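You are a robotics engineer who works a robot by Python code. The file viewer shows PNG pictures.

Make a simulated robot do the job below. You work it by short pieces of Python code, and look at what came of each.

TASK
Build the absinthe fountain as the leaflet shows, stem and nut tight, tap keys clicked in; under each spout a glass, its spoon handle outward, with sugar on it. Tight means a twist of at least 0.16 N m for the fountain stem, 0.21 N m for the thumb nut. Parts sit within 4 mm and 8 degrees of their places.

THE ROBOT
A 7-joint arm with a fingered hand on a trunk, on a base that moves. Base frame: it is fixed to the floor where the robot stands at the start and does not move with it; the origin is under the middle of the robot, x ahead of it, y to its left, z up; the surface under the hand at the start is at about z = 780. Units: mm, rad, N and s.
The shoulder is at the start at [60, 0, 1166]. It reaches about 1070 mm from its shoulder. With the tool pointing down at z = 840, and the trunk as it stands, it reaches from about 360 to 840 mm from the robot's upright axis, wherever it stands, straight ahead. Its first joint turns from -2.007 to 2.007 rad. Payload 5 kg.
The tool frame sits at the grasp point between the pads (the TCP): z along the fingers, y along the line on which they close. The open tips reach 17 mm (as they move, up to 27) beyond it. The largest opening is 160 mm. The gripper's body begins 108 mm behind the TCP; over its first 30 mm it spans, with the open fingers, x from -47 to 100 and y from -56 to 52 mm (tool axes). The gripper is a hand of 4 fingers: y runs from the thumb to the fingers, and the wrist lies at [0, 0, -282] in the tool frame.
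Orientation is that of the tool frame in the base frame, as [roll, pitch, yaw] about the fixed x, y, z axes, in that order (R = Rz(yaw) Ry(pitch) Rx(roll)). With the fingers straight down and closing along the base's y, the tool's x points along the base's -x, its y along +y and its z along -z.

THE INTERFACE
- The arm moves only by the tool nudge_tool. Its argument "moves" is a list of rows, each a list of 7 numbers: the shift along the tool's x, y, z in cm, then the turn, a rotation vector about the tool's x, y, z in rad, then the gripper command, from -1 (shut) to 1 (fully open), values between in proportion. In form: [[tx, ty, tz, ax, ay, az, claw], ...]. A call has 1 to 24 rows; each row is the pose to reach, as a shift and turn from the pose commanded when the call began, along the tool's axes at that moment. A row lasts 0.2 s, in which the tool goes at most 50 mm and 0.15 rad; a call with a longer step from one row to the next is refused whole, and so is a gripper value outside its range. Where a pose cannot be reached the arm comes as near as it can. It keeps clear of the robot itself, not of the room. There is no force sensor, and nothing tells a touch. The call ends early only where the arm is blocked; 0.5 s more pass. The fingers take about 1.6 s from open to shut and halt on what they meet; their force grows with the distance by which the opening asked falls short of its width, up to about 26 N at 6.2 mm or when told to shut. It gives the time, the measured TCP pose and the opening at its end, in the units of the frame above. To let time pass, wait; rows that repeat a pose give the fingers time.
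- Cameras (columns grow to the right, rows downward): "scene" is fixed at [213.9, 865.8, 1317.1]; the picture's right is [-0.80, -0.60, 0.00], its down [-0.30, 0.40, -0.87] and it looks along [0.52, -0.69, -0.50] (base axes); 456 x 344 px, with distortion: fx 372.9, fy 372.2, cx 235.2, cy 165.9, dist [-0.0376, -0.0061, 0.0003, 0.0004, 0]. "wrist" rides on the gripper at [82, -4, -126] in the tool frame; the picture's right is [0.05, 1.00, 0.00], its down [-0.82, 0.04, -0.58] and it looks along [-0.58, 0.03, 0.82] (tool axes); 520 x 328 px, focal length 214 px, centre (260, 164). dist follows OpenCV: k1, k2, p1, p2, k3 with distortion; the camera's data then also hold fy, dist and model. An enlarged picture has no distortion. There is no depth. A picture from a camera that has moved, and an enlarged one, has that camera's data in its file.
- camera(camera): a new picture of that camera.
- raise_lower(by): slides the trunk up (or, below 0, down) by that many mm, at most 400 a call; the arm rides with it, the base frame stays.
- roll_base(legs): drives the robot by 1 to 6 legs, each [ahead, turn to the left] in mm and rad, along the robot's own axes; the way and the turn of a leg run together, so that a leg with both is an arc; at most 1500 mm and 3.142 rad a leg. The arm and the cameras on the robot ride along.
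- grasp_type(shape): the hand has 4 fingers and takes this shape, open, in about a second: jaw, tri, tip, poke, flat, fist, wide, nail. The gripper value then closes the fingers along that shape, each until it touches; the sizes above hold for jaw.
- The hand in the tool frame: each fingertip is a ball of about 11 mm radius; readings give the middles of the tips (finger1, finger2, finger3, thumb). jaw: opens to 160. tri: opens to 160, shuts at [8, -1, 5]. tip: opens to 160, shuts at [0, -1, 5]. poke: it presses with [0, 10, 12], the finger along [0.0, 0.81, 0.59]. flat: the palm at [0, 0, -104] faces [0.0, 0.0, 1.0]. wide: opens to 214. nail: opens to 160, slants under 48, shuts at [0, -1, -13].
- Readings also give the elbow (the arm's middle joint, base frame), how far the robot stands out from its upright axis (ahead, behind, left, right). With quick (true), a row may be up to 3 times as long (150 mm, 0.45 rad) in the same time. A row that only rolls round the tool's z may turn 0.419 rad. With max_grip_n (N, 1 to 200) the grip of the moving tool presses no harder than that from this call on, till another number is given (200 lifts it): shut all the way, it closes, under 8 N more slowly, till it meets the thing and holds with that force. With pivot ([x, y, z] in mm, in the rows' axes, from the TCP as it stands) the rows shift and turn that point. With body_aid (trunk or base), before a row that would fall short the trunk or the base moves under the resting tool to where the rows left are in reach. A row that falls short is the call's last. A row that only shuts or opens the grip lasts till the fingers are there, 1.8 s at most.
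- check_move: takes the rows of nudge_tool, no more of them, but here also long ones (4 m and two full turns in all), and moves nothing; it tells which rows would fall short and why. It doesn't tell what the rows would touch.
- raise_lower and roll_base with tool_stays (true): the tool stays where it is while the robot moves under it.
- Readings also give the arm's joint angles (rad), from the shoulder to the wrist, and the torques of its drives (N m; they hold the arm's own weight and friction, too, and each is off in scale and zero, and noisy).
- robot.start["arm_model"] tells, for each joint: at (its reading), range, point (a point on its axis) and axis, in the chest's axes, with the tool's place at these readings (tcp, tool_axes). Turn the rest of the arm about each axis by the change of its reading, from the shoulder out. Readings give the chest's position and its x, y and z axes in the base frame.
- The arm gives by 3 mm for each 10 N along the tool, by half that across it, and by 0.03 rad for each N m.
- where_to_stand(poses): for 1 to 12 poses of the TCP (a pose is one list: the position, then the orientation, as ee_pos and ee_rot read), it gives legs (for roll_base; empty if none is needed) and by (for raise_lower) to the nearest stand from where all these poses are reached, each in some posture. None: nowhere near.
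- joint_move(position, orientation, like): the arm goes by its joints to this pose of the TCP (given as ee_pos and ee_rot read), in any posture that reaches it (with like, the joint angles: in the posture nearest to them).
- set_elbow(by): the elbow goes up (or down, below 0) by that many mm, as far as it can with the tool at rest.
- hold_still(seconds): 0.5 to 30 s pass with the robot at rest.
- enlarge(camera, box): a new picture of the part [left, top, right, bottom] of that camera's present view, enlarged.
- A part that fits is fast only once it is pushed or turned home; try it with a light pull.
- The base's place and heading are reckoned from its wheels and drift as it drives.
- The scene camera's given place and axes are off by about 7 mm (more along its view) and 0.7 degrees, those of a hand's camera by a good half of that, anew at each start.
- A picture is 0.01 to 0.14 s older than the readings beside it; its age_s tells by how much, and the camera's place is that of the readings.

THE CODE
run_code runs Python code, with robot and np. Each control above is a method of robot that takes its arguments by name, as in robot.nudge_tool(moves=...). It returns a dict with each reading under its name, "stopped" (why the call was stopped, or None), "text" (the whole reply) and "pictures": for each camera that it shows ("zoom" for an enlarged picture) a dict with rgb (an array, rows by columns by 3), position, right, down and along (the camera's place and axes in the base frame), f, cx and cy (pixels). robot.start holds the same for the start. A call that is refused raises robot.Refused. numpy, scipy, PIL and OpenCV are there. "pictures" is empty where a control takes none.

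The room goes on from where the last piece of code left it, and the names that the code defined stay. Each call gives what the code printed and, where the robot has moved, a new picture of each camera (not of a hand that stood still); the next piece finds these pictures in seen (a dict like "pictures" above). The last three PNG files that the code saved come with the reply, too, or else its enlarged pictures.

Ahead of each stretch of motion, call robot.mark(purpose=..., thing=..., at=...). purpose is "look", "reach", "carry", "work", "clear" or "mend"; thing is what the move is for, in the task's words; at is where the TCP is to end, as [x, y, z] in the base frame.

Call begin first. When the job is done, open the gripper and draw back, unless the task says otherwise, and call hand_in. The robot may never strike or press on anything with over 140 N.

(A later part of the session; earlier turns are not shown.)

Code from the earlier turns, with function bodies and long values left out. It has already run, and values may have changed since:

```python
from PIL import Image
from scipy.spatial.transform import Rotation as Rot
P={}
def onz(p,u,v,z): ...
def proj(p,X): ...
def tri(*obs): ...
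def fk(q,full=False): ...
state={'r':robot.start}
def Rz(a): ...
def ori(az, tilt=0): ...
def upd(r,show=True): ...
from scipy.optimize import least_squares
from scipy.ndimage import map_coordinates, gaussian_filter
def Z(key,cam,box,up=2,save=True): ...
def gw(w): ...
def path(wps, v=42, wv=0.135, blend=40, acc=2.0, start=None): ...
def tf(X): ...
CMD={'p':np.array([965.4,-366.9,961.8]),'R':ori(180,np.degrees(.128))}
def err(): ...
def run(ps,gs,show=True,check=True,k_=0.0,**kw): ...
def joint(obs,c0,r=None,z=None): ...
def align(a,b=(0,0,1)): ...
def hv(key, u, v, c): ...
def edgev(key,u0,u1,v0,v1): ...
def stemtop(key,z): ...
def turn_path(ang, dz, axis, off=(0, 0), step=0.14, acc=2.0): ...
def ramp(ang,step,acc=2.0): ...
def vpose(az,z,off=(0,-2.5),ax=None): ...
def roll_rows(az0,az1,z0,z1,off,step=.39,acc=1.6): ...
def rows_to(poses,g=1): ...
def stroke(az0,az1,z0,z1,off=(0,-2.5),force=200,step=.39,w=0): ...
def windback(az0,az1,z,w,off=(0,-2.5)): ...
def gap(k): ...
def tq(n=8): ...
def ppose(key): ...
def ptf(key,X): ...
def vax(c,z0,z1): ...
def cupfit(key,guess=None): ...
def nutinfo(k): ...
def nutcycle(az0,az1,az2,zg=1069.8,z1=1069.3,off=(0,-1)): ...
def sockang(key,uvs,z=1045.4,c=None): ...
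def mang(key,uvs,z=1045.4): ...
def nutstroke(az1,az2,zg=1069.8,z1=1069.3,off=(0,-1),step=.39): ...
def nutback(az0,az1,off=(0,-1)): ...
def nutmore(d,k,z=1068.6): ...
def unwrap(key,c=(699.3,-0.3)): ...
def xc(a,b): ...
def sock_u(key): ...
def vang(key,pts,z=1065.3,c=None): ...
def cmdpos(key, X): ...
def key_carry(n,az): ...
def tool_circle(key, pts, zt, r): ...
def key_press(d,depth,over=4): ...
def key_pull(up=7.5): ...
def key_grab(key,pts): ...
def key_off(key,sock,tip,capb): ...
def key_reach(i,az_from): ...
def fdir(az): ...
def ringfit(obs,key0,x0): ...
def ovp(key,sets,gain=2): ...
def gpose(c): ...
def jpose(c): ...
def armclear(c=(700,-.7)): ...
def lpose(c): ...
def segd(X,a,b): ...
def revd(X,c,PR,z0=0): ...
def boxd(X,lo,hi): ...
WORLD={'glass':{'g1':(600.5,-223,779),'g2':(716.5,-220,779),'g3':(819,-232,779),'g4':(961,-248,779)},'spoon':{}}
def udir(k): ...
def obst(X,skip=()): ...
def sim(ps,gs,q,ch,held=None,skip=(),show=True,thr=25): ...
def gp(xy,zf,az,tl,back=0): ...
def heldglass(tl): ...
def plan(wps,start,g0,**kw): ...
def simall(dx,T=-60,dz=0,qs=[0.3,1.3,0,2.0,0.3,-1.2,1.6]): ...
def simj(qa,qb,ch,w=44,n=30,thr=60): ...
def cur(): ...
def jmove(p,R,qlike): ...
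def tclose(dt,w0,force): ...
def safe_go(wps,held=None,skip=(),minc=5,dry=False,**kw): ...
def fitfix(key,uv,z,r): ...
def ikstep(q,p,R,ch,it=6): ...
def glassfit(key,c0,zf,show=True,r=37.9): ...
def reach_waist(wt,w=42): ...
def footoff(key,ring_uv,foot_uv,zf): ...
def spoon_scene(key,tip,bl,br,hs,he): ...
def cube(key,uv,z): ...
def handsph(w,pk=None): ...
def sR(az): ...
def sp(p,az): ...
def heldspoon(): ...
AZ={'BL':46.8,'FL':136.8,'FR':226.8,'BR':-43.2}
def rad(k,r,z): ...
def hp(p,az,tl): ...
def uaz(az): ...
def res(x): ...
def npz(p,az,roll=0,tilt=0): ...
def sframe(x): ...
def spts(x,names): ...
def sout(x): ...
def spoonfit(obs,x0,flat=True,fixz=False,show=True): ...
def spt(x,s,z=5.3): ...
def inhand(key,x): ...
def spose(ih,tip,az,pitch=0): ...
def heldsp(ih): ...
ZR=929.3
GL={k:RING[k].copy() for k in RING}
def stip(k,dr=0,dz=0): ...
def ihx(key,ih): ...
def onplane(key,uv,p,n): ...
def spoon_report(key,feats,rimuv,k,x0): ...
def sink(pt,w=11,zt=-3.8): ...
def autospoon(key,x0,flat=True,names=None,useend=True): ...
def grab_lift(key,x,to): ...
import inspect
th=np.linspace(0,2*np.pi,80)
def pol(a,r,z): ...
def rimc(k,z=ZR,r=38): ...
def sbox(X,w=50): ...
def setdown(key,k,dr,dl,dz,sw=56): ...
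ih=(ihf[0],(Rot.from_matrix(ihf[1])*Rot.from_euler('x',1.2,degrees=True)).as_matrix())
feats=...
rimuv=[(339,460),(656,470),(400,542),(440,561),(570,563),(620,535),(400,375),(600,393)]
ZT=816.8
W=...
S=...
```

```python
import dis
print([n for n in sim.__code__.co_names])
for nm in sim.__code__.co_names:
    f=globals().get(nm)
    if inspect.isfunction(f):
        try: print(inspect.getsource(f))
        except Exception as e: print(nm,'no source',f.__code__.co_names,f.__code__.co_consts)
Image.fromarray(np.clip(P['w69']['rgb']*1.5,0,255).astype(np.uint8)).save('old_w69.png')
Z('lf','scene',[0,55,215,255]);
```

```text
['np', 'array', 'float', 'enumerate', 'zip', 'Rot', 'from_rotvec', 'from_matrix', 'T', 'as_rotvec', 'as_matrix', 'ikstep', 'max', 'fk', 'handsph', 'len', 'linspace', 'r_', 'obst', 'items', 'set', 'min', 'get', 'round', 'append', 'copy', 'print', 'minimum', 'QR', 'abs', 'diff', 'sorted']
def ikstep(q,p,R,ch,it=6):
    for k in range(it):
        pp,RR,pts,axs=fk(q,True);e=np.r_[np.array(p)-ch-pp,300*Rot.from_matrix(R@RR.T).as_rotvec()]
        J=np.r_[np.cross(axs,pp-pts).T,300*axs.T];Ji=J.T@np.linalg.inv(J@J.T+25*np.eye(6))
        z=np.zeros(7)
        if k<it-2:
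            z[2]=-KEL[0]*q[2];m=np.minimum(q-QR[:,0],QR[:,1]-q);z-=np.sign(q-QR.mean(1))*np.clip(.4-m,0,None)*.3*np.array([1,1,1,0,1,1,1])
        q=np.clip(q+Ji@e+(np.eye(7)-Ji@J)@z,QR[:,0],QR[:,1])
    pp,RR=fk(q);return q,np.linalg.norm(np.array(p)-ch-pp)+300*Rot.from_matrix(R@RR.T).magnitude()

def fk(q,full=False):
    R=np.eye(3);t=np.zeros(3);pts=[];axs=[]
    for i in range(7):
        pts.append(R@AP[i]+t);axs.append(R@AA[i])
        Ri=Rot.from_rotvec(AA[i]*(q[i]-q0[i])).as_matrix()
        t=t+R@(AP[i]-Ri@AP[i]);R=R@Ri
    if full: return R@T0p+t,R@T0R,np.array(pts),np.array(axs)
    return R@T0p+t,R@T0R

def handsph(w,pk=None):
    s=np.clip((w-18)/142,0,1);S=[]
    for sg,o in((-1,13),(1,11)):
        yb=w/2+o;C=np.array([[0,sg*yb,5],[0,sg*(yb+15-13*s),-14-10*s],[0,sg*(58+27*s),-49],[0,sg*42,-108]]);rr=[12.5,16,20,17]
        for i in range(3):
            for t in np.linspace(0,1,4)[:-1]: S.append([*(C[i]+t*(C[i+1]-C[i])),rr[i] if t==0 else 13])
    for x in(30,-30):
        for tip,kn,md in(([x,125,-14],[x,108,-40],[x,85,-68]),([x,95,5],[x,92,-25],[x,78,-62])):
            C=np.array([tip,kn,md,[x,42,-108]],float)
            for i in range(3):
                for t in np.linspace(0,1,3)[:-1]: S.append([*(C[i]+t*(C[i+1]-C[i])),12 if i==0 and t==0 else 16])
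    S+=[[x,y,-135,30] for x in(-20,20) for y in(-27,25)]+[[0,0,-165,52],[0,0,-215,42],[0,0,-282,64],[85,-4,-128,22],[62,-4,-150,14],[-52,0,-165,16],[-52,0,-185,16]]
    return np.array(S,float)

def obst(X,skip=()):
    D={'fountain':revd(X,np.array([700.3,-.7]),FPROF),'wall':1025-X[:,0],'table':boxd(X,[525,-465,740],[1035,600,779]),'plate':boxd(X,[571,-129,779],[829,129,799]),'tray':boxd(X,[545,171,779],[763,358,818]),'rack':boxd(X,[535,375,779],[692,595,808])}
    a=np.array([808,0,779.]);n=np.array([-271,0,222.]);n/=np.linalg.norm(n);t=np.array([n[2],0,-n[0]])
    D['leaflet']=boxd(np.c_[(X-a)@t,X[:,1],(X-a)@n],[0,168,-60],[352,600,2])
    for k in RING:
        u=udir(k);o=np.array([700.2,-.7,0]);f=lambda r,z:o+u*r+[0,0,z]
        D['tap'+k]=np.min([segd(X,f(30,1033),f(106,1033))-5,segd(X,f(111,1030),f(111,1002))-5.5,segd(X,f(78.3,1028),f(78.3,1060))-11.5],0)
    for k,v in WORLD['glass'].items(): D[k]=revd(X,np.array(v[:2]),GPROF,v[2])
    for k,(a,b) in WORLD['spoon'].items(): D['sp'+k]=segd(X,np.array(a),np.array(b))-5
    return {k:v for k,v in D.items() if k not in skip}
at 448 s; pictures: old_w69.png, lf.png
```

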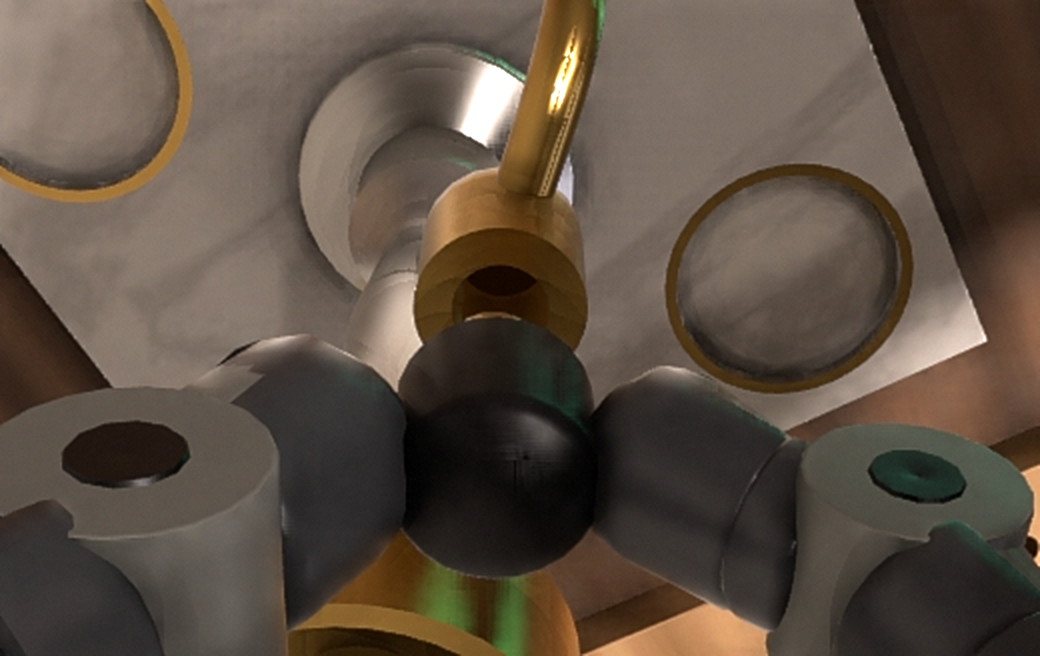

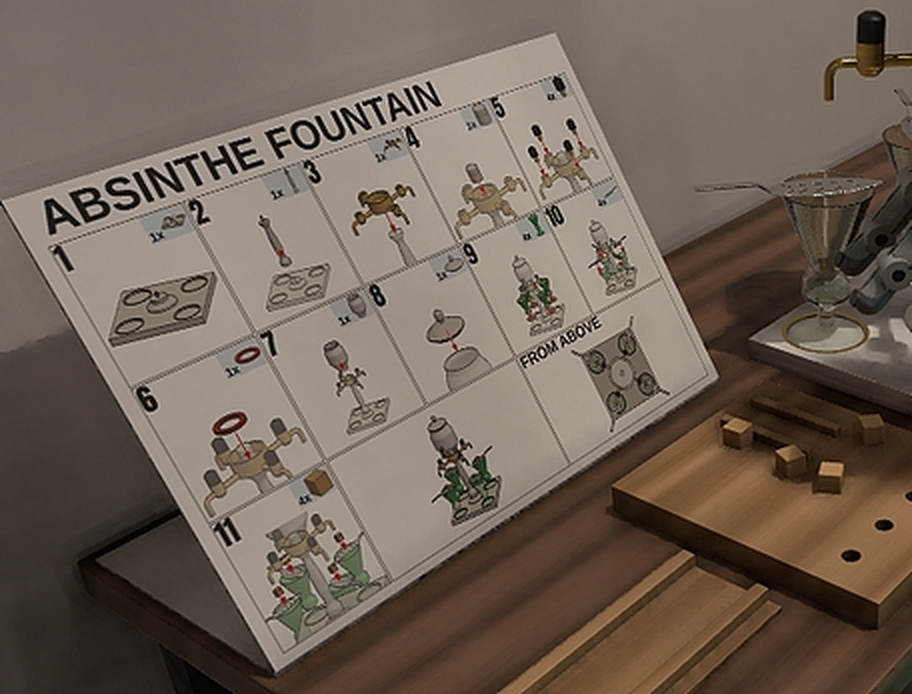

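```python
def tpl(key,uv,xt):
    pp,RR=ppose(key);return (RR.T@(onplane(key,uv,pp+RR@[xt,0,0],RR[:,0])-pp)).round(1)
print('thumb knuckle',tpl('w69',(125,454),12),tpl('w69',(277,462),11),'finger knuckle',tpl('w69',(917,475),11),tpl('w69',(1031,497),10),tpl('w69',(799,462),10))
print('thumb outline',[tpl('w69',uv,0) for uv in[(405,420),(300,335),(225,358)]],'finger outline',[tpl('w69',uv,0) for uv in[(592,430),(670,367)]])
for key in('s69',):
    pp,RR=ppose(key);T=P[key]['tips']
    S=[]
    for c in(T[1],T[3]):
        C=pp+RR@c;d=C-P[key]['position'];d/=np.linalg.norm(d);a=np.cross(d,[0,0,1]);a/=np.linalg.norm(a);b=np.cross(d,a)
        S.append(C+11*(np.outer(np.cos(th),a)+np.outer(np.sin(th),b)))
    ovp(key,S,1.9)
    print('view dir in tool',RR.T@d)
    print('finger nail',[tpl(key,uv,x) for uv,x in[((531,385),0),((545,391),0),((575,388),0),((605,372),0)]])
    print('thumb nail',[tpl(key,uv,x) for uv,x in[((384,315),0),((402,340),0),((436,337),0)]])
im=Image.open('s69.png').crop((340,230,660,430)).resize((960,600),Image.LANCZOS);im.save('s69c.png')
```

```text
thumb knuckle [ 12.  -32.7 -15.3] [ 11.  -19.9 -13.8] finger knuckle [ 11.   37.6 -10.7] [ 10.  48. -12.] [10.  27.4 -7.7]
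thumb outline [array([  0. , -10.3,  14.4]), array([  0. , -23.9,  33.6]), array([  0. , -31.7,  26.8])] finger outline [array([-0. ,  9.9, 14.2]), array([ 0. , 19.7, 30.1])]
view dir in tool [-0.49  -0.16   0.857]
finger nail [array([ 0. , 51.6, 95.4]), array([-0. , 52. , 94.8]), array([ 0. , 53.3, 95.4]), array([ 0. , 55. , 97.6])]
thumb nail [array([  0. ,  46.8, 103.3]), array([  0. ,  47.1, 100.2]), array([  0. ,  48.6, 100.8])]
at 448 s; pictures: s69.png, s69c.png
```

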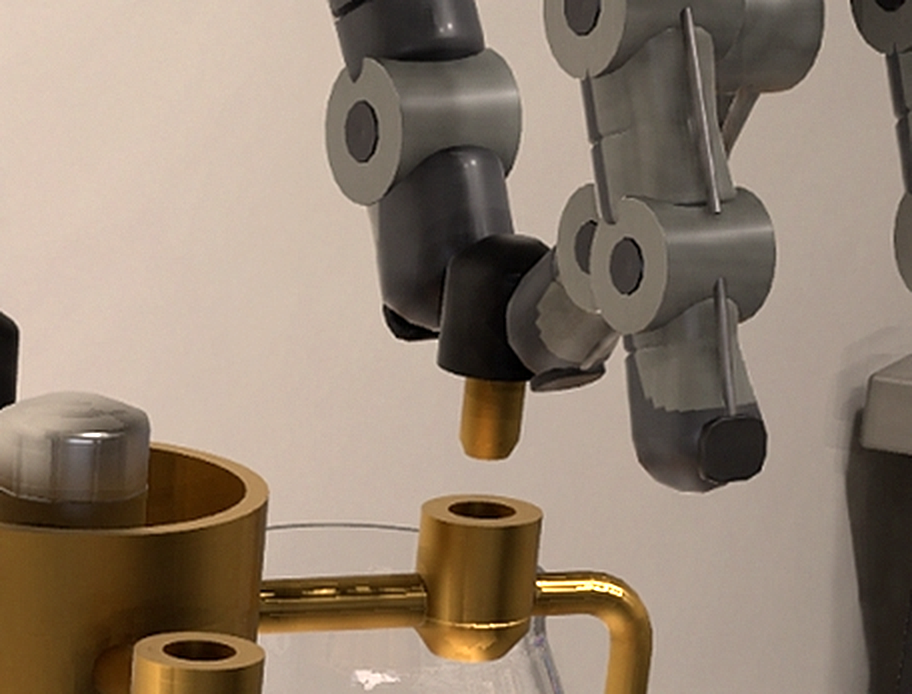

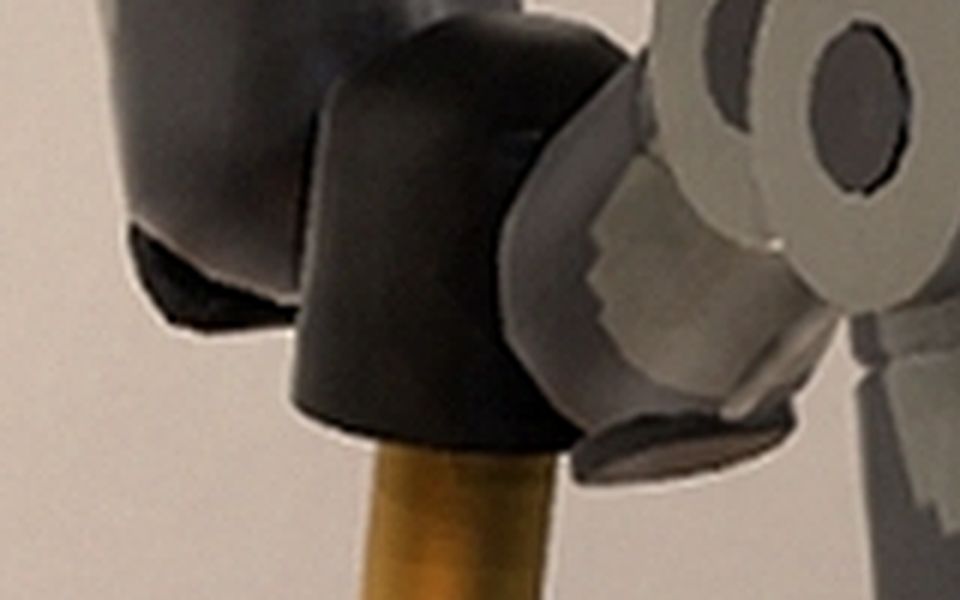

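```python
CU={'a':np.array([647.0,199.2,-42.]),'b':np.array([633.7,267.7,28.7]),'c':np.array([668.5,268.4,-21.]),'d':np.array([721.4,262.8,4.7])}
CS=15.6;ZTR=801.2;PC=np.array([0,-1.5,5.]);TL=22;HP=14.8
def cpose(p,az,tl=TL,roll=2.9):
    R=ori(az,tl)@Rot.from_euler('x',-roll,degrees=True).as_matrix();return np.array(p,float)-R@PC,R
print((cpose([0,0,0],0)[1]@[0,39,2]))
def fine(w):
    S=[];h=(w-16.8)/2
    for b,kn,r,rk in(([0,17.7+h,6.1],[0,37.6+h,-10.7],11,10.7),([0,-21.1-h,3.9],[0,-32.7-h,-15.3],11.5,13)):
        b=np.array(b);kn=np.array(kn);d=(b-kn)/np.linalg.norm(b-kn);dor=np.array([0,d[2],-d[1]])*np.sign(b[1])
        for t in np.linspace(0,1,5): S.append([*(b+t*(kn-b)),r if t else 11])
        for x in(-6,6): S.append([*(kn+[x,0,0]),rk])
        for x in(-4.5,0,4.5):
            for a in(-4,1,6.3): S.append([*(b+11*dor+a*d+[x,0,0]),1])
    for x in(30,-30):
        for c in([x,124,-14],[x,116,-7]): S.append([*c,11])
    return np.array(S)
def obox(X,c,yaw,h): Y=(X-c)@Rz(np.radians(yaw));return boxd(Y,-np.array(h),np.array(h))
def finechk(ps,w,cubes):
    S=fine(w);X=S[:,:3]@ps[1].T+ps[0];D={'tray':boxd(X,[538,165,779],[763,354,ZTR]),'R1':obox(X,[707,248.6,804.8],1.3,[40,4,3.6]),'R2':obox(X,[708,212.3,804.8],1.7,[40,4,3.6])}
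    for k in cubes: D[k]=obox(X,[*CU[k][:2],ZTR+CS/2],CU[k][2],[CS/2]*3)
    return {k:(round(float((v-S[:,3]).min()),1),int((v-S[:,3]).argmin())) for k,v in D.items() if (v-S[:,3]).min()<15}
PLAN=[('a',138,'FL',0),('d',274.7,'FR',0),('b',28.7,'BL',0),('c',69,'BR',0)]
left=list('abcd')
for nm,az,k,off in PLAN:
    for off in(0,-2,2,3.5):
        ps=cpose([*(CU[nm][:2]+off*uaz(az)),ZTR+HP],az)
        print(nm,az,off,finechk(ps,23,left))
    S=handsph(23);X=S[:,:3]@ps[1].T+ps[0];print('   coarse',{a:int((v-S[:,3]).min()) for a,v in obst(X,('tray',)).items() if (v-S[:,3]).min()<35})
    for dz in(0,16):
        ps=cpose([*GL[k],ZR+1.6+HP+dz],AZ[k]);X=S[:,:3]@ps[1].T+ps[0];print('   place',k,{a:int((v-S[:,3]).min()) for a,v in obst(X).items() if (v-S[:,3]).min()<35})
    left.remove(nm)
```

```text
[ -0.009 -39.051  -0.023]
a 138 0 {'tray': (0.7, 15), 'R1': (11.9, 6), 'R2': (-3.1, 9), 'a': (3.5, 0), 'c': (14.7, 6)}
a 138 -2 {'tray': (0.7, 15), 'R1': (12.2, 6), 'R2': (-3.1, 9), 'a': (3.5, 0)}
a 138 2 {'tray': (0.7, 15), 'R1': (11.8, 6), 'R2': (-2.0, 9), 'a': (3.5, 0), 'c': (14.1, 6)}
a 138 3.5 {'tray': (0.7, 15), 'R1': (11.8, 6), 'R2': (-0.9, 9), 'a': (3.5, 0), 'c': (13.6, 6)}
   coarse {'table': 18}
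   place FL {'tapFL': 31, 'FL': 2, 'spFL': 8}
   place FL {'tapFL': 22, 'FL': 18, 'spFL': 18}
d 274.7 0 {'tray': (0.7, 15), 'R1': (0.4, 0), 'c': (6.3, 3), 'd': (3.5, 0)}
d 274.7 -2 {'tray': (0.7, 15), 'R1': (2.0, 0), 'c': (5.6, 3), 'd': (3.5, 0)}
d 274.7 2 {'tray': (0.7, 15), 'R1': (-1.0, 0), 'c': (6.9, 3), 'd': (3.5, 0)}
d 274.7 3.5 {'tray': (0.7, 15), 'R1': (-1.9, 0), 'c': (7.5, 3), 'd': (3.5, 0)}
   coarse {'table': 18, 'tapBL': 24, 'BL': 8}
   place FR {'tapFR': 30, 'FR': 2, 'spFR': 8}
   place FR {'tapFR': 22, 'FR': 18, 'spFR': 18}
b 28.7 0 {'tray': (0.7, 15), 'R1': (11.1, 2), 'b': (3.5, 0), 'c': (10.1, 0)}
b 28.7 -2 {'tray': (0.7, 15), 'R1': (12.4, 2), 'b': (3.5, 0), 'c': (12.0, 0)}
b 28.7 2 {'tray': (0.7, 15), 'R1': (9.8, 1), 'b': (3.5, 0), 'c': (8.2, 0)}
b 28.7 3.5 {'tray': (0.7, 15), 'R1': (8.7, 1), 'b': (3.5, 0), 'c': (6.8, 0)}
   coarse {'table': 18}
   place BL {'tapBL': 31, 'BL': 2, 'spBL': 8}
   place BL {'tapBL': 21, 'BL': 18, 'spBL': 18}
c 69 0 {'tray': (0.7, 15), 'R1': (-2.0, 9), 'c': (3.5, 0)}
c 69 -2 {'tray': (0.7, 15), 'R1': (-3.1, 9), 'c': (3.5, 0)}
c 69 2 {'tray': (0.7, 15), 'R1': (-0.2, 9), 'c': (3.5, 0)}
c 69 3.5 {'tray': (0.7, 15), 'R1': (1.2, 9), 'c': (3.5, 0)}
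   coarse {'table': 18, 'leaflet': 23}
   place BR {'tapBR': 30, 'BR': 2, 'spBR': 8}
   place BR {'tapBR': 21, 'BR': 18, 'spBR': 18}
at 448 s; pictures: none, as the robot has not moved
```

```python
TL=18
def cpose(p,az,tl=None,roll=2.9):
    R=ori(az,TL if tl is None else tl)@Rot.from_euler('x',-roll,degrees=True).as_matrix();return np.array(p,float)-R@PC,R
S=handsph(23)
for nm in 'abcd':
    for j in range(4):
        az=(CU[nm][2]+90*j)%360;out=[]
        for off in(-2,0,2):
            ps=cpose([*(CU[nm][:2]+off*uaz(az)),ZTR+HP],az);f=finechk(ps,22,[c for c in 'abcd' if c!=nm]);f.pop('tray')
            out.append({a:v[0] for a,v in f.items() if v[0]<8})
        X=S[:,:3]@ps[1].T+ps[0];print(nm,round(az),out,{a:int((v-S[:,3]).min()) for a,v in obst(X,('tray','table')).items() if (v-S[:,3]).min()<35})
for dz in(0,16,30):
    ps=cpose([*GL['FL'],ZR+1.6+HP+dz],AZ['FL']);X=S[:,:3]@ps[1].T+ps[0];print('   place',{a:(int((v-S[:,3]).min()),S[(v-S[:,3]).argmin()]) for a,v in obst(X).items() if (v-S[:,3]).min()<45})
```

```text
a 318 [{'R2': -0.1}, {'R2': -1.3}, {'R2': -2.2}] {'fountain': 30, 'plate': 0, 'tapBL': 25, 'BL': -3, 'FL': -16, 'spBL': 27, 'spFL': 23}
a 48 [{}, {}, {}] {'plate': 18, 'BL': 20}
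a 138 [{'R2': -3.7}, {'R2': -2.6}, {'R2': -1.1}] {}
a 228 [{}, {}, {}] {'tapFL': 9, 'FL': -9, 'spFL': -9}
b 29 [{}, {}, {}] {}
b 119 [{'c': -3.4}, {'c': -2.0}, {'c': -0.5}] {'rack': 19}
b 209 [{}, {}, {}] {'rack': 12, 'spFL': 30}
b 299 [{'c': -2.3}, {'c': -3.7}, {'c': -5.0}] {}
c 339 [{'R1': 0.2}, {'R1': -1.1}, {'R1': -2.2}] {'plate': 21}
c 69 [{'R1': -3.1, 'b': -4.3, 'd': 4.0}, {'R1': -1.2, 'b': -3.0, 'd': 3.8}, {'R1': 0.4, 'b': -1.6, 'd': 3.7}] {'leaflet': 25}
c 159 [{'R1': -2.1}, {'R1': -1.0}, {'R1': 0.3}] {'rack': -5}
c 249 [{'R1': 1.6, 'b': -3.8}, {'R1': 0.2, 'b': -5.1}, {'R1': -1.1, 'b': -6.2}] {'FL': 17}
d 5 [{'R1': -2.4}, {'R1': -2.4}, {'R1': -2.5}] {'plate': 22, 'leaflet': 34, 'BL': 29}
d 95 [{'R1': -2.6, 'c': 4.1}, {'R1': -0.6, 'c': 3.7}, {'R1': 1.4, 'c': 3.6}] {'leaflet': -8}
d 185 [{'R1': -2.3}, {'R1': -2.3}, {'R1': -2.2}] {'rack': 7}
d 275 [{'R1': 2.0, 'c': 5.9}, {'R1': 0.5, 'c': 6.5}, {'R1': -0.9, 'c': 7.2}] {'BL': 12}
   place {'fountain': (39, array([ -52.,    0., -165.,   16.])), 'tapFL': (24, array([ -20.,   25., -135.,   30.])), 'BL': (42, array([-30.,  95.,   5.,  12.])), 'FL': (2, array([  0. , -24.5,   5. ,  12.5])), 'spFL': (8, array([  0. , -24.5,   5. ,  12.5]))}
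   place {'fountain': (39, array([ -52.,    0., -165.,   16.])), 'tapFL': (21, array([  0.   ,  37.042, -14.352,  16.   ])), 'FL': (18, array([  0. , -24.5,   5. ,  12.5])), 'spFL': (18, array([  0. , -24.5,   5. ,  12.5]))}
   place {'fountain': (39, array([ -52.,    0., -165.,   16.])), 'tapFL': (16, array([ 0.   , 27.347, -1.451, 13.   ])), 'FL': (32, array([  0. , -24.5,   5. ,  12.5])), 'spFL': (30, array([  0. , -24.5,   5. ,  12.5]))}
at 448 s; pictures: none, as the robot has not moved
```

```python
import itertools
CV=np.array(list(itertools.product((-1,1),repeat=3)),float)
CE=[(i,j) for i in range(8) for j in range(i) if np.abs(CV[i]-CV[j]).sum()==2]
def cR(x): return Rot.from_euler('ZYX',x[3:6],degrees=True).as_matrix()
def cedges(key,x,s,n=9,lim=.72):
    R=cR(x);o=(P[key]['position']-x[:3])@R;out=[]
    for i,j in CE:
        m=(CV[i]+CV[j])/2;ax=np.nonzero(m)[0];vis=[(o[a]-m[a]*s/2)*m[a]/np.linalg.norm(o)>0.03 for a in ax]
        if any(vis):
            for t in np.linspace(-lim,lim,n): out.append((m+t*(CV[i]-CV[j])/2,(CV[i]-CV[j])/2,all(vis),m))
    return out
def cpts(x,s,L,sil=None):
    L=np.array(L)
    return (L*s/2)@cR(x).T+x[:3]
def cubefit(keys,x0,free=(0,1,3),s=None,fs=False,rng=1.8,mask=None,show=True):
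    x=np.array(x0,float);s=s or CS
    for it in range(3):
        obs=[]
        for key in keys:
            im=gaussian_filter(P[key]['rgb'].astype(float),(1,1,0));sc=P[key]['f']/np.linalg.norm(P[key]['position']-x[:3])
            for L,d,inner,m in cedges(key,x,s):
                X=cpts(x,s,[L,L+.05*d]);q=proj(key,X);t=q[1]-q[0];t/=np.linalg.norm(t);nn=np.array([-t[1],t[0]])
                if mask is not None and not mask(key,X[0]): continue
                r=rng*sc*(1,.6,.4)[it];a=np.linspace(-r,r,41);Q=q[0]+np.outer(a,nn)
                if Q.min()<2 or Q[:,0].max()>im.shape[1]-3 or Q[:,1].max()>im.shape[0]-3: continue
                v=sum(np.stack([map_coordinates(im[...,c],[(Q+b*t)[:,1],(Q+b*t)[:,0]],order=1) for c in range(3)],1) for b in(-2,0,2))/3
                g=np.linalg.norm(np.gradient(v,a,axis=0),axis=1);i=g.argmax()
                if 1<i<39 and g[i]>1.2 and g[i]>2.2*np.median(g): obs.append((key,L,Q[i],nn,sc,inner))
        def un(z):
            y=x.copy();y[list(free)]=z[:len(free)];return y,(z[-1] if fs else s)
        def res(z):
            y,ss=un(z);return np.array([((proj(k,cpts(y,ss-(0 if inn else .25),[L]))[0]-q)@nn)/sc for k,L,q,nn,sc,inn in obs])
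        r=least_squares(res,np.r_[x[list(free)],[s] if fs else []],loss='cauchy',f_scale=.2);x,s=un(r.x)
    if show: print(' cube',x.round(2),'size',round(s,2),'n',len(obs),'med',np.median(abs(r.fun)).round(2))
    return x
def cdraw(key,x,gain=1.5): ovp(key,[cpts(x,CS,[e[0] for e in cedges(key,x,CS,9,1)])],gain)
for nm in 'abcd':
    x0=[*CU[nm][:2],ZTR+CS/2,CU[nm][2],0,0]
    cubefit(['sg1'],x0,fs=True);cubefit(['sg0s'],x0,fs=True);x=cubefit(['sg1','sg0s'],x0,free=(0,1,2,3),fs=True)
cdraw('sg1',x)
```

```text
cube [646.61 198.97 809.   -44.27   0.     0.  ] size 15.43 n 42 med 0.12
 cube [647.45 198.84 809.   -38.29   0.     0.  ] size 15.45 n 53 med 0.1
 cube [647.29 198.88 808.34 -39.08   0.     0.  ] size 15.67 n 94 med 0.15
 cube [634.29 267.64 809.    26.57   0.     0.  ] size 16.27 n 25 med 0.06
 cube [633.87 267.87 809.    27.11   0.     0.  ] size 15.88 n 42 med 0.04
 cube [633.98 267.71 808.86  26.69   0.     0.  ] size 15.84 n 73 med 0.08
 cube [668.65 268.35 809.   -21.54   0.     0.  ] size 15.59 n 29 med 0.13
 cube [669.01 268.24 809.   -19.95   0.     0.  ] size 15.56 n 52 med 0.05
 cube [668.89 268.35 809.03 -20.16   0.     0.  ] size 15.54 n 83 med 0.08
 cube [721.36 262.65 809.     3.28   0.     0.  ] size 15.54 n 13 med 0.05
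 cube [721.97 262.39 809.     3.41   0.     0.  ] size 15.54 n 49 med 0.06
 cube [721.88 262.52 809.11   3.82   0.     0.  ] size 15.54 n 59 med 0.07
at 448 s; pictures: sg1.png
```

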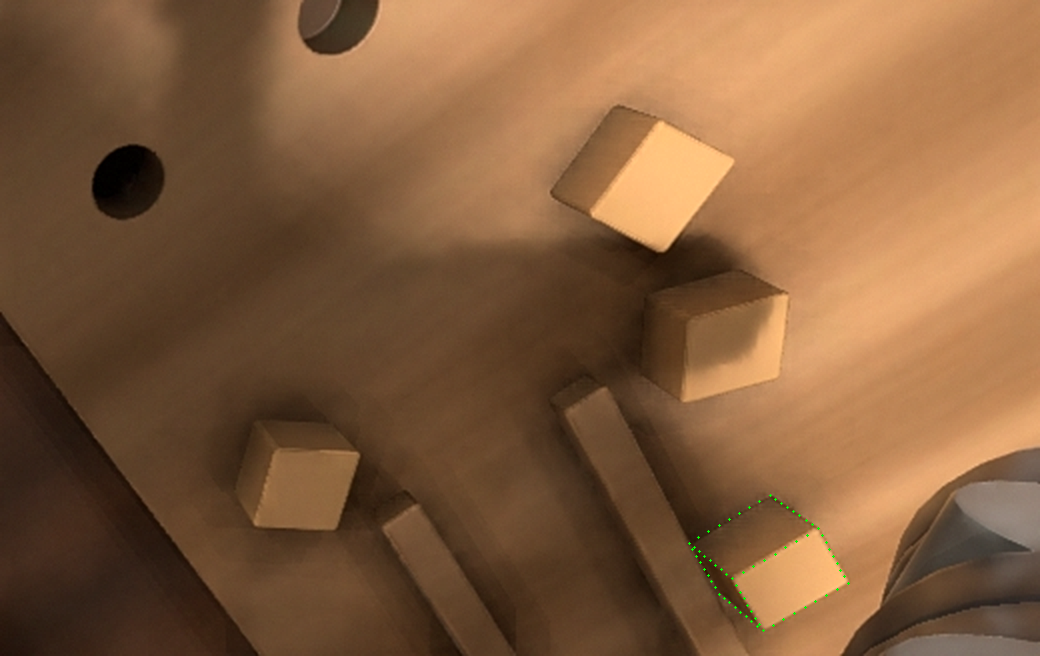

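```python
src=inspect.getsource(cubefit).replace("if 1<i<39 and g[i]>1.2 and g[i]>2.2*np.median(g)","if 2<i<38 and g[i]>2.5").replace("(1,.6,.4)[it]","(1,.7,.5)[it]")
exec(src)
for nm in 'abcd':
    x0=[*CU[nm][:2],ZTR+CS/2,CU[nm][2],0,0]
    cubefit(['sg1'],x0,fs=True,rng=1.4);cubefit(['sg0'],x0,fs=True,rng=1.4);cubefit(['sg0s'],x0,fs=True,rng=1.4);x=cubefit(['sg1','sg0s'],x0,free=(0,1,2,3),fs=True,rng=1.4);CU[nm+'f']=x
ovp('sg0s',[cpts(CU[nm+'f'],CS,[e[0] for e in cedges('sg0s',CU[nm+'f'],CS,9,1)]) for nm in 'abcd'],1.8)
ovp('sg1',[cpts(CU[nm+'f'],CS,[e[0] for e in cedges('sg1',CU[nm+'f'],CS,9,1)]) for nm in 'abcd'],1.5)
```

```text
cube [646.99 198.97 809.   -44.5    0.     0.  ] size 15.64 n 78 med 0.14
 cube [645.86 199.9  809.   -41.96   0.     0.  ] size 15.82 n 27 med 0.11
 cube [647.45 198.93 809.   -38.35   0.     0.  ] size 15.48 n 71 med 0.1
 cube [647.3  198.97 808.65 -40.66   0.     0.  ] size 15.77 n 137 med 0.14
 cube [633.58 267.33 809.    27.75   0.     0.  ] size 16.07 n 53 med 0.09
 cube [634.48 267.42 809.    28.26   0.     0.  ] size 15.67 n 28 med 0.12
 cube [633.78 268.05 809.    27.27   0.     0.  ] size 15.95 n 71 med 0.1
 cube [634.07 267.61 808.52  27.42   0.     0.  ] size 16.0 n 133 med 0.16
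 cube [668.56 268.32 809.   -20.41   0.     0.  ] size 15.65 n 67 med 0.12
 cube [668.4  267.47 809.   -21.67   0.     0.  ] size 15.57 n 35 med 0.14
 cube [669.   268.27 809.   -19.72   0.     0.  ] size 15.54 n 76 med 0.06
 cube [668.74 268.43 808.96 -20.09   0.     0.  ] size 15.6 n 141 med 0.12
 cube [721.43 262.53 809.     4.55   0.     0.  ] size 15.94 n 70 med 0.1
 cube [722.49 263.14 809.     4.06   0.     0.  ] size 16.08 n 24 med 0.07
 cube [721.97 262.42 809.     3.82   0.     0.  ] size 15.54 n 74 med 0.08
 cube [721.72 262.63 808.68   4.5    0.     0.  ] size 15.96 n 135 med 0.12
at 448 s; pictures: sg0s.png, sg1.png
```

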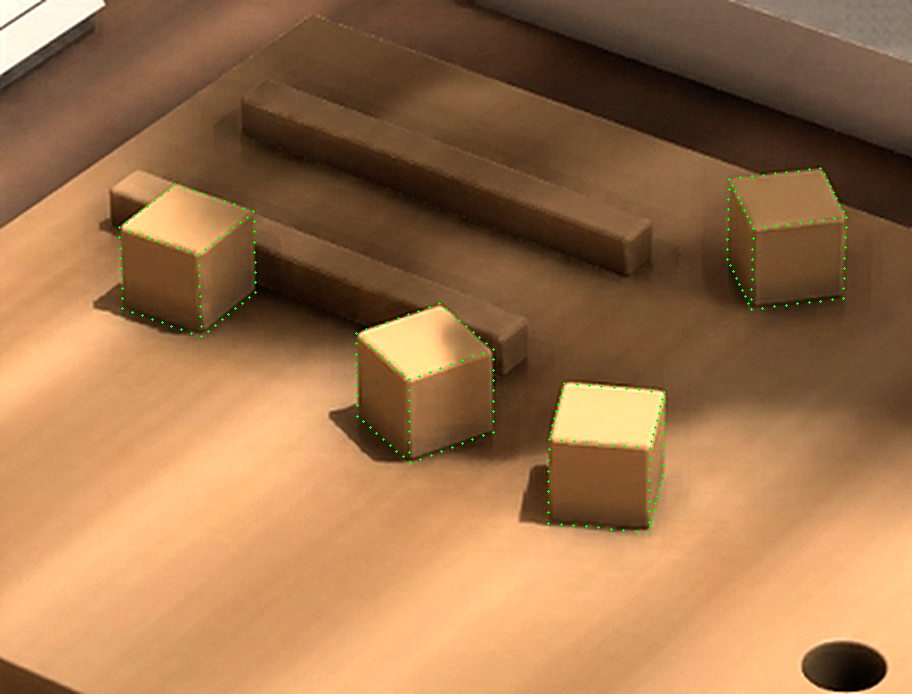

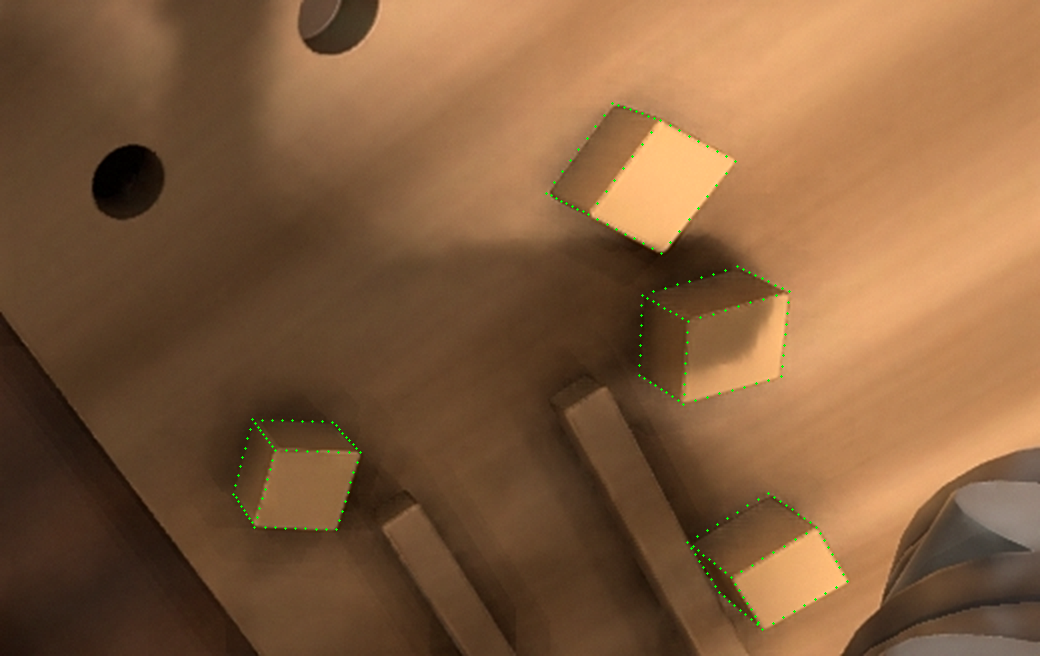

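```python
DIM=np.array([16,16,15.])
def cpts(x,s,L,sil=None): return (np.array(L)*(DIM+(s-CS))/2)@cR(x).T+x[:3]
exec(src.replace("if show: print","state['cost']=r.cost/len(obs)\n    if show: print"))
for hgt in(14,14.5,15,15.5,16):
    DIM=np.array([16,16,hgt]);o=[]
    for nm in 'abcd':
        x=cubefit(['sg1','sg0s'],CU[nm+'f'],free=(0,1,2,3),fs=False,rng=1.4,show=False);o.append((state['cost'],x[2]-hgt/2,x[2]+hgt/2,x[3]))
    print(hgt,np.mean(o,0)[:3],np.array(o)[:,3])
```

```text
14 [  0.016 802.392 816.392] [-43.155  27.738 -20.879   4.441]
14.5 [  0.012 801.942 816.442] [-43.056  27.621 -20.871   4.541]
15 [  0.011 801.468 816.468] [-41.624  27.567 -20.828   4.592]
15.5 [  0.011 801.022 816.522] [-41.541  27.6   -20.707   4.563]
16 [  0.012 800.606 816.606] [-39.4    27.453 -20.868   4.534]
at 448 s; pictures: none, as the robot has not moved
```

```python
DIM=np.array([16,16,15.2]);ZTR=801.3;HP=14.5;ZC=ZTR+7.6
for nm,yw in zip('abcd',(-41.6,27.6,-20.8,4.6)): CU[nm]=np.r_[CU[nm+'f'][:2],yw]
p0=CMD['p'].copy()
robot.mark(purpose='clear',thing='spoon',at=(p0+[0,8,40]).tolist())
run([(p0+d,CMD['R']) for d in ([0,0,2],[0,0,12],[0,3,29],[0,8,40])],[gw(17),gw(20),gw(30),gw(40)],show=False)
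azb=CU['b'][2]+180
hov=cpose([*CU['b'][:2],ZTR+HP+18],azb)
robot.mark(purpose='reach',thing='sugar cube',at=hov[0].tolist())
r=upd(robot.grasp_type(shape='tip'));state['g']=1.0
wps=[([590,225,975],ori(165,6),70),([622,272,900],ori(203,16),26),(*hov,23)]
safe_go(wps,None,('tray','rack'),dry=True)
```

```text
t 450.5 stop None pos [559.3 138.1 974.8] rot [-3.094, 0.007, 2.389] w 158.4 
 q [-0.229, 0.649, 0.131, 2.135, -0.387, 0.48, -0.358] tq [-0.39, -21.02, 1.02, -5.56, 0.09, 0.02, 0.11] 
 tips [[30.2, 124.1, -15.0], [0.3, 86.4, 7.5], [-30.2, 122.0, -12.2], [0.4, -90.8, 5.1]] elbow [410.7, 66.0, 1607.9] chest [93.6, -0.2, 1323.7] base [91.9, -4.9, 0.0] out [591.0, 302.0, 345.0, 345.0]
rows 13 ikerr 0.0 limit margin [1.32 0.97 2.41 0.44 2.06 2.38 2.42] min|j6| 0.04 maxdq 0.15 
  qend [-0.63  1.05 -0.16  1.93 -0.77 -0.25 -0.58] elbow [ 444.  204. 1483.] 
  near {'spFL/hand': (17, 3)}
every row is in reach
fingertips at the last pose, as now bent (base frame): [[544.0, 361.0, 849.0], [592.0, 346.0, 836.0], [596.0, 386.0, 865.0], [677.0, 189.0, 829.0]]
at 451 s; pictures: scene, wrist
```

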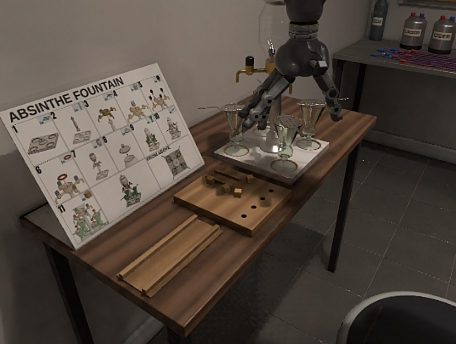

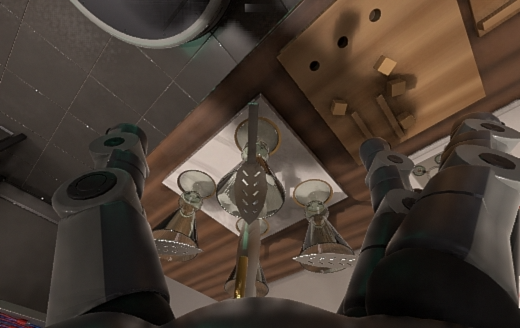

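```python
ZP=ZR+1.6+HP
heldc=np.array([[*(PC+np.array([0,0,7.])),11.]])
print(type(heldsp(ih)),np.shape(heldsp(ih)))
def W(p,az,tl=None,w=None): return (*cpose(p,az,tl),w)
def PK(nm,az,off,dz,w=None): return W([*(CU[nm][:2]+off*uaz(az)),ZTR+HP+dz],az,None,w)
def PL(k,dr,dz,w=None,tl=None,daz=0): return W([*(GL[k]+dr*uaz(AZ[k])),ZP+dz],AZ[k]+daz,tl,w)
azd=CU['d'][2]+270;aza=CU['a'][2]+90;azc=CU['c'][2]+90
SEQ={
'to b':([W([592,225,972],165,6,70),W([624,272,895],203,16,26),PK('b',azb,0,18,23),PK('b',azb,0,0,23)],0),
'b>FR':([PK('b',azb,0,25),W([600,250,965],203,14),W([555,130,990],200,10),W([552,-30,988],208,10),PL('FR',50,32),PL('FR',0,12),PL('FR',0,0)],1),
'FR>d':([PL('FR',0,14,30),PL('FR',55,40,30),W([552,-20,990],222,10,26),W([560,135,992],232,10,23),W([670,295,975],262,14,23),W([718,290,880],azd,17,22),PK('d',azd,-2,18,22),PK('d',azd,-2,0,22)],0),
'd>FL':([PK('d',azd,-2,14),W([715,292,880],270,15),W([650,285,975],215,10),W([590,185,988],155,14),PL('FL',45,32),PL('FL',0,12),PL('FL',0,0)],1),
'FL>a':([PL('FL',0,14,30),PL('FL',55,42,30),W([612,215,985],100,12,24),W([640,232,900],55,16,23),PK('a',aza,0,18,23),PK('a',aza,0,0,23)],0),
'a>BL':([PK('a',aza,0,14),W([650,235,880],48,16),W([720,250,985],48,12),W([805,160,990],47,12),PL('BL',35,28),PL('BL',0,12),PL('BL',0,0)],1),
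'BL>c':([PL('BL',0,14,30),PL('BL',50,42,30,12),W([760,250,985],58,12,24),W([675,285,900],azc,17,22),PK('c',azc,3.3,18,22),PK('c',azc,3.3,0,22)],0),
'c>BR':([PK('c',azc,3.3,20),W([700,270,965],68,12),W(pol(50,195,1005),48,2),W(pol(0,190,1005),0,0),W(pol(-38,178,990),-38,4),PL('BR',0,12),PL('BR',0,0)],1),
'out':([PL('BR',0,14,30),PL('BR',70,45,40,4)],0)}
def simseq(names):
    q,ch=cur();st=(CMD['p'],CMD['R']);g0=state['g']
    for nm in names:
        wps,h=SEQ[nm];ps,gs=path(wps,start=st,blend=35);print('--',nm)
        r=sim(ps,gs,q,ch,heldc if h else None,('tray','rack','table'),thr=22)
        q=np.array(r[-1]) if np.ndim(r)==2 else np.array(r if np.ndim(r)==1 else r[0]);st=ps[-1];state['g']=gs[-1]
    state['g']=g0
q,ch=cur();ps,gs=path(SEQ['to b'][0],start=(CMD['p'],CMD['R']));r=sim(ps,gs,q,ch,None,(),show=False);print(type(r),[np.shape(a) for a in r][:3] if r is not None else None)
```

```text
<class 'dict'> ()
<class 'numpy.ndarray'> [(), (), ()]
at 451 s; pictures: none, as the robot has not moved
```

```python
print(heldsp(ih).keys())
h0=heldsp(ih);print({k:np.shape(v) for k,v in h0.items()})
heldc={k:np.array([[*(PC+np.array([0,0,7.])),11.]]) for k in list(h0)[:1]}
simseq(list(SEQ))
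```

```text
dict_keys(['S', 'w'])
{'S': (8, 4), 'w': ()}
-- to b
rows 13 ikerr 0.0 limit margin [1.33 0.97 2.4  0.44 2.09 2.38 2.36] min|j6| 0.02 maxdq 0.14 
  qend [-0.63  1.09 -0.15  1.9  -0.69 -0.26 -0.64] elbow [ 450.  207. 1467.] 
  near {'spFL/hand': (17, 3)}
-- b>FR
rows 17 ikerr 0.0 limit margin [0.81 0.87 1.72 0.19 1.81 2.38 0.79] min|j6| 0.03 maxdq 0.28 
  qend [ 1.03  0.97  0.78  2.09 -1.05  0.43 -2.13] elbow [ 349. -273. 1520.] 
  near {'spFR/held': (-10, 16), 'FR/held': (-2, 16), 'FR/hand': (2, 16), 'spFR/hand': (8, 16), 'tapFR/hand': (19, 13), 'tapFL/hand': (21, 7)}
-- FR>d
rows 19 ikerr 0.0 limit margin [0.79 0.99 1.66 0.23 1.62 2.   0.31] min|j6| 0.39 maxdq 0.2 
  qend [ 0.27  1.53  0.91  1.35 -1.24  0.87 -2.69] elbow [ 535.  -73. 1314.] 
  near {'fountain/arm': (-28, 18), 'tapFL/hand': (-7, 8), 'tapFR/hand': (7, 4), 'FR/hand': (11, 0), 'BL/hand': (13, 17), 'spFR/hand': (15, 0)}
-- d>FL
rows 22 ikerr 0.0 limit margin [1.68 0.99 1.64 0.31 1.11 1.97 0.33] min|j6| 0.58 maxdq 0.22 
  qend [ 0.07  0.77  0.41  2.19 -1.75  0.59  0.78] elbow [ 448.   -4. 1577.] 
  near {'fountain/arm': (-29, 0), 'spFL/held': (-10, 21), 'FL/held': (-2, 21), 'FL/hand': (2, 21), 'spFL/hand': (8, 21), 'BL/hand': (14, 0)}
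-- FL>a
rows 16 ikerr 0.0 limit margin [1.77 0.99 1.98 0.32 1.14 1.74 1.62] min|j6| 0.59 maxdq 0.11 
  qend [-0.18  1.31  0.43  1.38 -1.08  1.1   1.39] elbow [ 527.   84. 1391.] 
  near {'FL/hand': (10, 0), 'spFL/hand': (15, 0), 'plate/hand': (19, 15), 'BL/hand': (20, 13)}
-- a>BL
rows 12 ikerr 0.0 limit margin [1.77 1.4  2.06 0.99 1.79 1.35 1.62] min|j6| 1.11 maxdq 0.11 
  qend [ 0.    1.19  0.42  1.14 -1.06  1.41  0.91] elbow [ 526.   15. 1434.] 
  near {'spBL/held': (-10, 11), 'BL/held': (-2, 11), 'BL/hand': (2, 11), 'spBL/hand': (8, 11)}
-- BL>c
rows 12 ikerr 0.0 limit margin [1.63 1.33 2.06 1.06 1.69 1.44 1.89] min|j6| 1.19 maxdq 0.07 
  qend [-0.32  1.37  0.45  1.21 -1.17  1.19  1.11] elbow [ 514.  138. 1366.] 
  near {'BL/hand': (11, 0), 'spBL/hand': (16, 0)}
-- c>BR
rows 23 ikerr 0.0 limit margin [1.59 1.36 2.01 0.89 1.69 1.4  1.15] min|j6| 1.2 maxdq 0.09 
  qend [ 0.37  1.24  0.38  1.02 -0.67  1.45  1.84] elbow [ 512. -122. 1415.] 
  near {'spBR/held': (-10, 22), 'BR/held': (-2, 22), 'BR/hand': (2, 22), 'spBR/hand': (8, 22)}
-- out
rows 5 ikerr 0.0 limit margin [1.59 1.45 2.18 0.99 2.15 1.4  1.05] min|j6| 1.29 maxdq 0.07 
  qend [ 0.35  1.13  0.34  1.05 -0.72  1.29  1.96] elbow [ 502. -114. 1453.] 
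  near {'BR/hand': (8, 0), 'spBR/hand': (13, 0)}
at 451 s; pictures: none, as the robot has not moved
```

```python
SEQ.update({
'to d':([W([610,240,985],175,6,60),W([700,300,950],255,14,24),W([720,288,875],azd,17,22),PK('d',azd,-2,18,22),PK('d',azd,-2,0,22)],0),
'd>FR':([PK('d',azd,-2,14),W([715,292,880],270,15),W([630,280,980],240,10),W([540,135,992],212,6),W([540,-40,988],212,8),PL('FR',50,32),PL('FR',0,12),PL('FR',0,0)],1),
'FR>b':([PL('FR',0,14,30),PL('FR',58,42,30,12),W([538,-30,990],210,8,26),W([545,135,992],204,8,23),W([605,262,960],205,14,23),PK('b',azb,0,18,23),PK('b',azb,0,0,23)],0),
'b>FL':([PK('b',azb,0,25),W([615,250,965],180,14),W([585,165,988],150,14),PL('FL',40,30),PL('FL',0,12),PL('FL',0,0)],1)})
simseq(['to d','d>FR','FR>b','b>FL','FL>a','a>BL','BL>c','c>BR','out'])
```

```text
-- to d
rows 22 ikerr 0.0 limit margin [1.68 0.97 1.69 0.44 1.68 2.02 0.29] min|j6| 0.44 maxdq 0.2 
  qend [ 0.25  1.51  0.87  1.35 -1.18  0.84 -2.7 ] elbow [ 537.  -67. 1322.] 
  near {'fountain/arm': (-26, 21), 'BL/hand': (13, 20)}
-- d>FR
rows 19 ikerr 0.0 limit margin [0.76 0.98 1.66 0.19 1.64 2.   0.31] min|j6| 0.42 maxdq 0.31 
  qend [ 1.08  1.01  0.84  2.09 -1.18  0.49 -2.06] elbow [ 340. -288. 1507.] 
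  near {'fountain/arm': (-26, 0), 'spFR/held': (-10, 18), 'FR/held': (-2, 18), 'FR/hand': (2, 18), 'spFR/hand': (8, 18), 'BL/hand': (14, 0), 'tapFL/hand': (20, 10)}
-- FR>b
rows 17 ikerr 0.0 limit margin [0.81 0.95 1.67 0.18 0.61 2.27 0.87] min|j6| 0.3 maxdq 0.3 
  qend [-0.06  1.18  0.47  1.9  -2.26  0.41  0.16] elbow [ 523.   38. 1439.] 
  near {'FR/hand': (10, 0), 'spFR/hand': (15, 0)}
-- b>FL
rows 13 ikerr 0.0 limit margin [1.87 0.98 2.   0.31 0.63 2.27 2.22] min|j6| 0.39 maxdq 0.2 
  qend [ 0.04  0.76  0.38  2.19 -1.74  0.56  0.79] elbow [ 446.    4. 1580.] 
  near {'spFL/held': (-10, 12), 'FL/held': (-2, 12), 'FL/hand': (2, 12), 'spFL/hand': (8, 12)}
-- FL>a
rows 16 ikerr 0.0 limit margin [1.75 0.98 2.01 0.32 1.17 1.75 1.63] min|j6| 0.56 maxdq 0.12 
  qend [-0.2   1.3   0.4   1.38 -1.04  1.09  1.37] elbow [ 526.   90. 1393.] 
  near {'FL/hand': (11, 0), 'spFL/hand': (16, 0), 'plate/hand': (19, 15), 'BL/hand': (20, 13)}
-- a>BL
rows 12 ikerr 0.0 limit margin [1.75 1.4  2.09 0.99 1.83 1.36 1.63] min|j6| 1.09 maxdq 0.11 
  qend [-0.01  1.18  0.39  1.14 -1.03  1.4   0.9 ] elbow [ 526.   20. 1435.] 
  near {'spBL/held': (-10, 11), 'BL/held': (-2, 11), 'BL/hand': (2, 11), 'spBL/hand': (8, 11)}
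-- BL>c
rows 12 ikerr 0.0 limit margin [1.62 1.34 2.09 1.06 1.73 1.45 1.9 ] min|j6| 1.18 maxdq 0.07 
  qend [-0.34  1.36  0.42  1.21 -1.14  1.18  1.1 ] elbow [ 512.  143. 1368.] 
  near {'BL/hand': (11, 0), 'spBL/hand': (16, 0)}
-- c>BR
rows 23 ikerr 0.0 limit margin [1.61 1.36 2.04 0.89 1.73 1.41 1.16] min|j6| 1.18 maxdq 0.09 
  qend [ 0.35  1.23  0.35  1.02 -0.63  1.45  1.83] elbow [ 513. -117. 1417.] 
  near {'spBR/held': (-10, 22), 'BR/held': (-2, 22), 'BR/hand': (2, 22), 'spBR/hand': (8, 22)}
-- out
rows 5 ikerr 0.0 limit margin [1.6  1.44 2.22 0.99 2.19 1.41 1.06] min|j6| 1.29 maxdq 0.07 
  qend [ 0.33  1.13  0.3   1.05 -0.67  1.29  1.94] elbow [ 503. -108. 1455.] 
  near {'BR/hand': (8, 0), 'spBR/hand': (13, 0)}
at 451 s; pictures: none, as the robot has not moved
```

```python
q,ch=cur()
def ikq3(p,R,q3,qi):
    def res(z):
        qq=np.r_[z[:2],q3,z[2:]];pp,RR=fk(qq);return np.r_[pp+ch-p,300*Rot.from_matrix(R@RR.T).as_rotvec()]
    s=least_squares(res,np.r_[qi[:2],qi[3:]]);return np.r_[s.x[:2],q3,s.x[2:]],np.linalg.norm(s.fun)
pd=PK('d',azd,-2,0)
qi=np.array([0.25,1.51,0.87,1.35,-1.18,0.84,-2.7])
for q3 in(0.87,.6,.4,.2,0,-.2,-.4,-.7):
    qi,e=ikq3(pd[0],pd[1],q3,qi);print(q3,qi.round(2),round(e,2));sim([pd[:2]],[gw(22)],qi,ch,None,('tray','rack','table'),thr=60)
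```

```text
0.87 [ 0.25  1.51  0.87  1.35 -1.18  0.84 -2.7 ] 0.0
rows 1 ikerr 0.0 limit margin [1.7  1.19 1.69 1.21 1.67 2.02 0.3 ] min|j6| 0.85 maxdq 0 
  qend [ 0.25  1.52  0.88  1.35 -1.2   0.85 -2.7 ] elbow [ 536.  -68. 1320.] 
  near {'fountain/arm': (-26, 0), 'BL/hand': (15, 0), 'spBL/hand': (45, 0), 'tapBL/hand': (49, 0), 'leaflet/hand': (52, 0), 'tapBL/arm': (55, 0)}
0.6 [ 0.1   1.37  0.6   1.35 -0.69  0.68 -2.9 ] 0.0
rows 1 ikerr 0.0 limit margin [1.83 1.31 1.91 1.21 2.08 2.16 0.15] min|j6| 0.7 maxdq 0 
  qend [ 0.13  1.4   0.65  1.35 -0.79  0.7  -2.85] elbow [ 540.  -26. 1360.] 
  near {'fountain/arm': (-4, 0), 'BL/hand': (15, 0), 'spBL/hand': (45, 0), 'tapBL/hand': (49, 0), 'leaflet/hand': (52, 0)}
0.4 [-0.03  1.31  0.4   1.35 -0.29  0.63 -3.13] 0.0
rows 1 ikerr 0.0 limit margin [1.91 1.36 2.05 1.21 2.33 2.21 0.01] min|j6| 0.65 maxdq 0 
  qend [ 0.05  1.34  0.52  1.35 -0.53  0.65 -2.99] elbow [ 539.    1. 1378.] 
  near {'fountain/arm': (12, 0), 'BL/hand': (15, 0), 'spBL/hand': (45, 0), 'tapBL/hand': (49, 0), 'leaflet/hand': (52, 0)}
0.2 [-0.16  1.27  0.2   1.35  0.08  0.64 -3.38] 0.0
rows 1 ikerr 14.6 limit margin [1.94 1.38 2.1  1.21 2.44 2.22 0.  ] min|j6| 0.64 maxdq 0 
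  qend [ 0.01  1.33  0.47  1.35 -0.42  0.64 -3.  ] elbow [ 538.   12. 1383.] 
  near {'BL/hand': (15, 0), 'fountain/arm': (19, 0), 'spBL/hand': (45, 0), 'tapBL/hand': (49, 0), 'leaflet/hand': (52, 0)}
0 [-0.29  1.25  0.    1.35  0.41  0.7  -3.62] 0.0
rows 1 ikerr 29.8 limit margin [1.94 1.39 2.14 1.21 2.52 2.23 0.  ] min|j6| 0.63 maxdq 0 
  qend [-0.01  1.31  0.42  1.35 -0.34  0.63 -3.  ] elbow [ 537.   21. 1387.] 
  near {'BL/hand': (15, 0), 'fountain/arm': (24, 0), 'spBL/hand': (45, 0), 'tapBL/hand': (49, 0), 'leaflet/hand': (52, 0)}
-0.2 [-0.43  1.27 -0.2   1.35  0.67  0.8  -3.8 ] 0.0
rows 1 ikerr 46.1 limit margin [1.92 1.4  2.18 1.21 2.6  2.24 0.  ] min|j6| 0.63 maxdq 0 
  qend [-0.04  1.3   0.38  1.35 -0.26  0.63 -3.  ] elbow [ 535.   29. 1391.] 
  near {'BL/hand': (15, 0), 'fountain/arm': (29, 0), 'spBL/hand': (45, 0), 'tapBL/hand': (49, 0), 'leaflet/hand': (52, 0)}
-0.4 [-0.56  1.31 -0.4   1.35  0.87  0.93 -3.94] 0.0
rows 1 ikerr 67.4 limit margin [1.88 1.42 2.24 1.21 2.71 2.24 0.  ] min|j6| 0.62 maxdq 0 
  qend [-0.07  1.29  0.33  1.35 -0.15  0.62 -3.  ] elbow [ 534.   41. 1395.] 
  near {'BL/hand': (15, 0), 'fountain/arm': (35, 0), 'spBL/hand': (45, 0), 'tapBL/hand': (49, 0), 'leaflet/hand': (52, 0)}
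-0.7 [-0.74  1.42 -0.7   1.35  1.11  1.17 -4.1 ] 0.0
rows 1 ikerr 127.2 limit margin [1.79 1.44 2.38 1.22 2.75 2.22 0.  ] min|j6| 0.64 maxdq 0 
  qend [-0.17  1.26  0.19  1.35  0.12  0.64 -3.  ] elbow [ 528.   70. 1403.] 
  near {'BL/hand': (15, 0), 'spBL/hand': (45, 0), 'fountain/arm': (48, 0), 'tapBL/hand': (49, 0), 'leaflet/hand': (52, 0)}
at 451 s; pictures: none, as the robot has not moved
```

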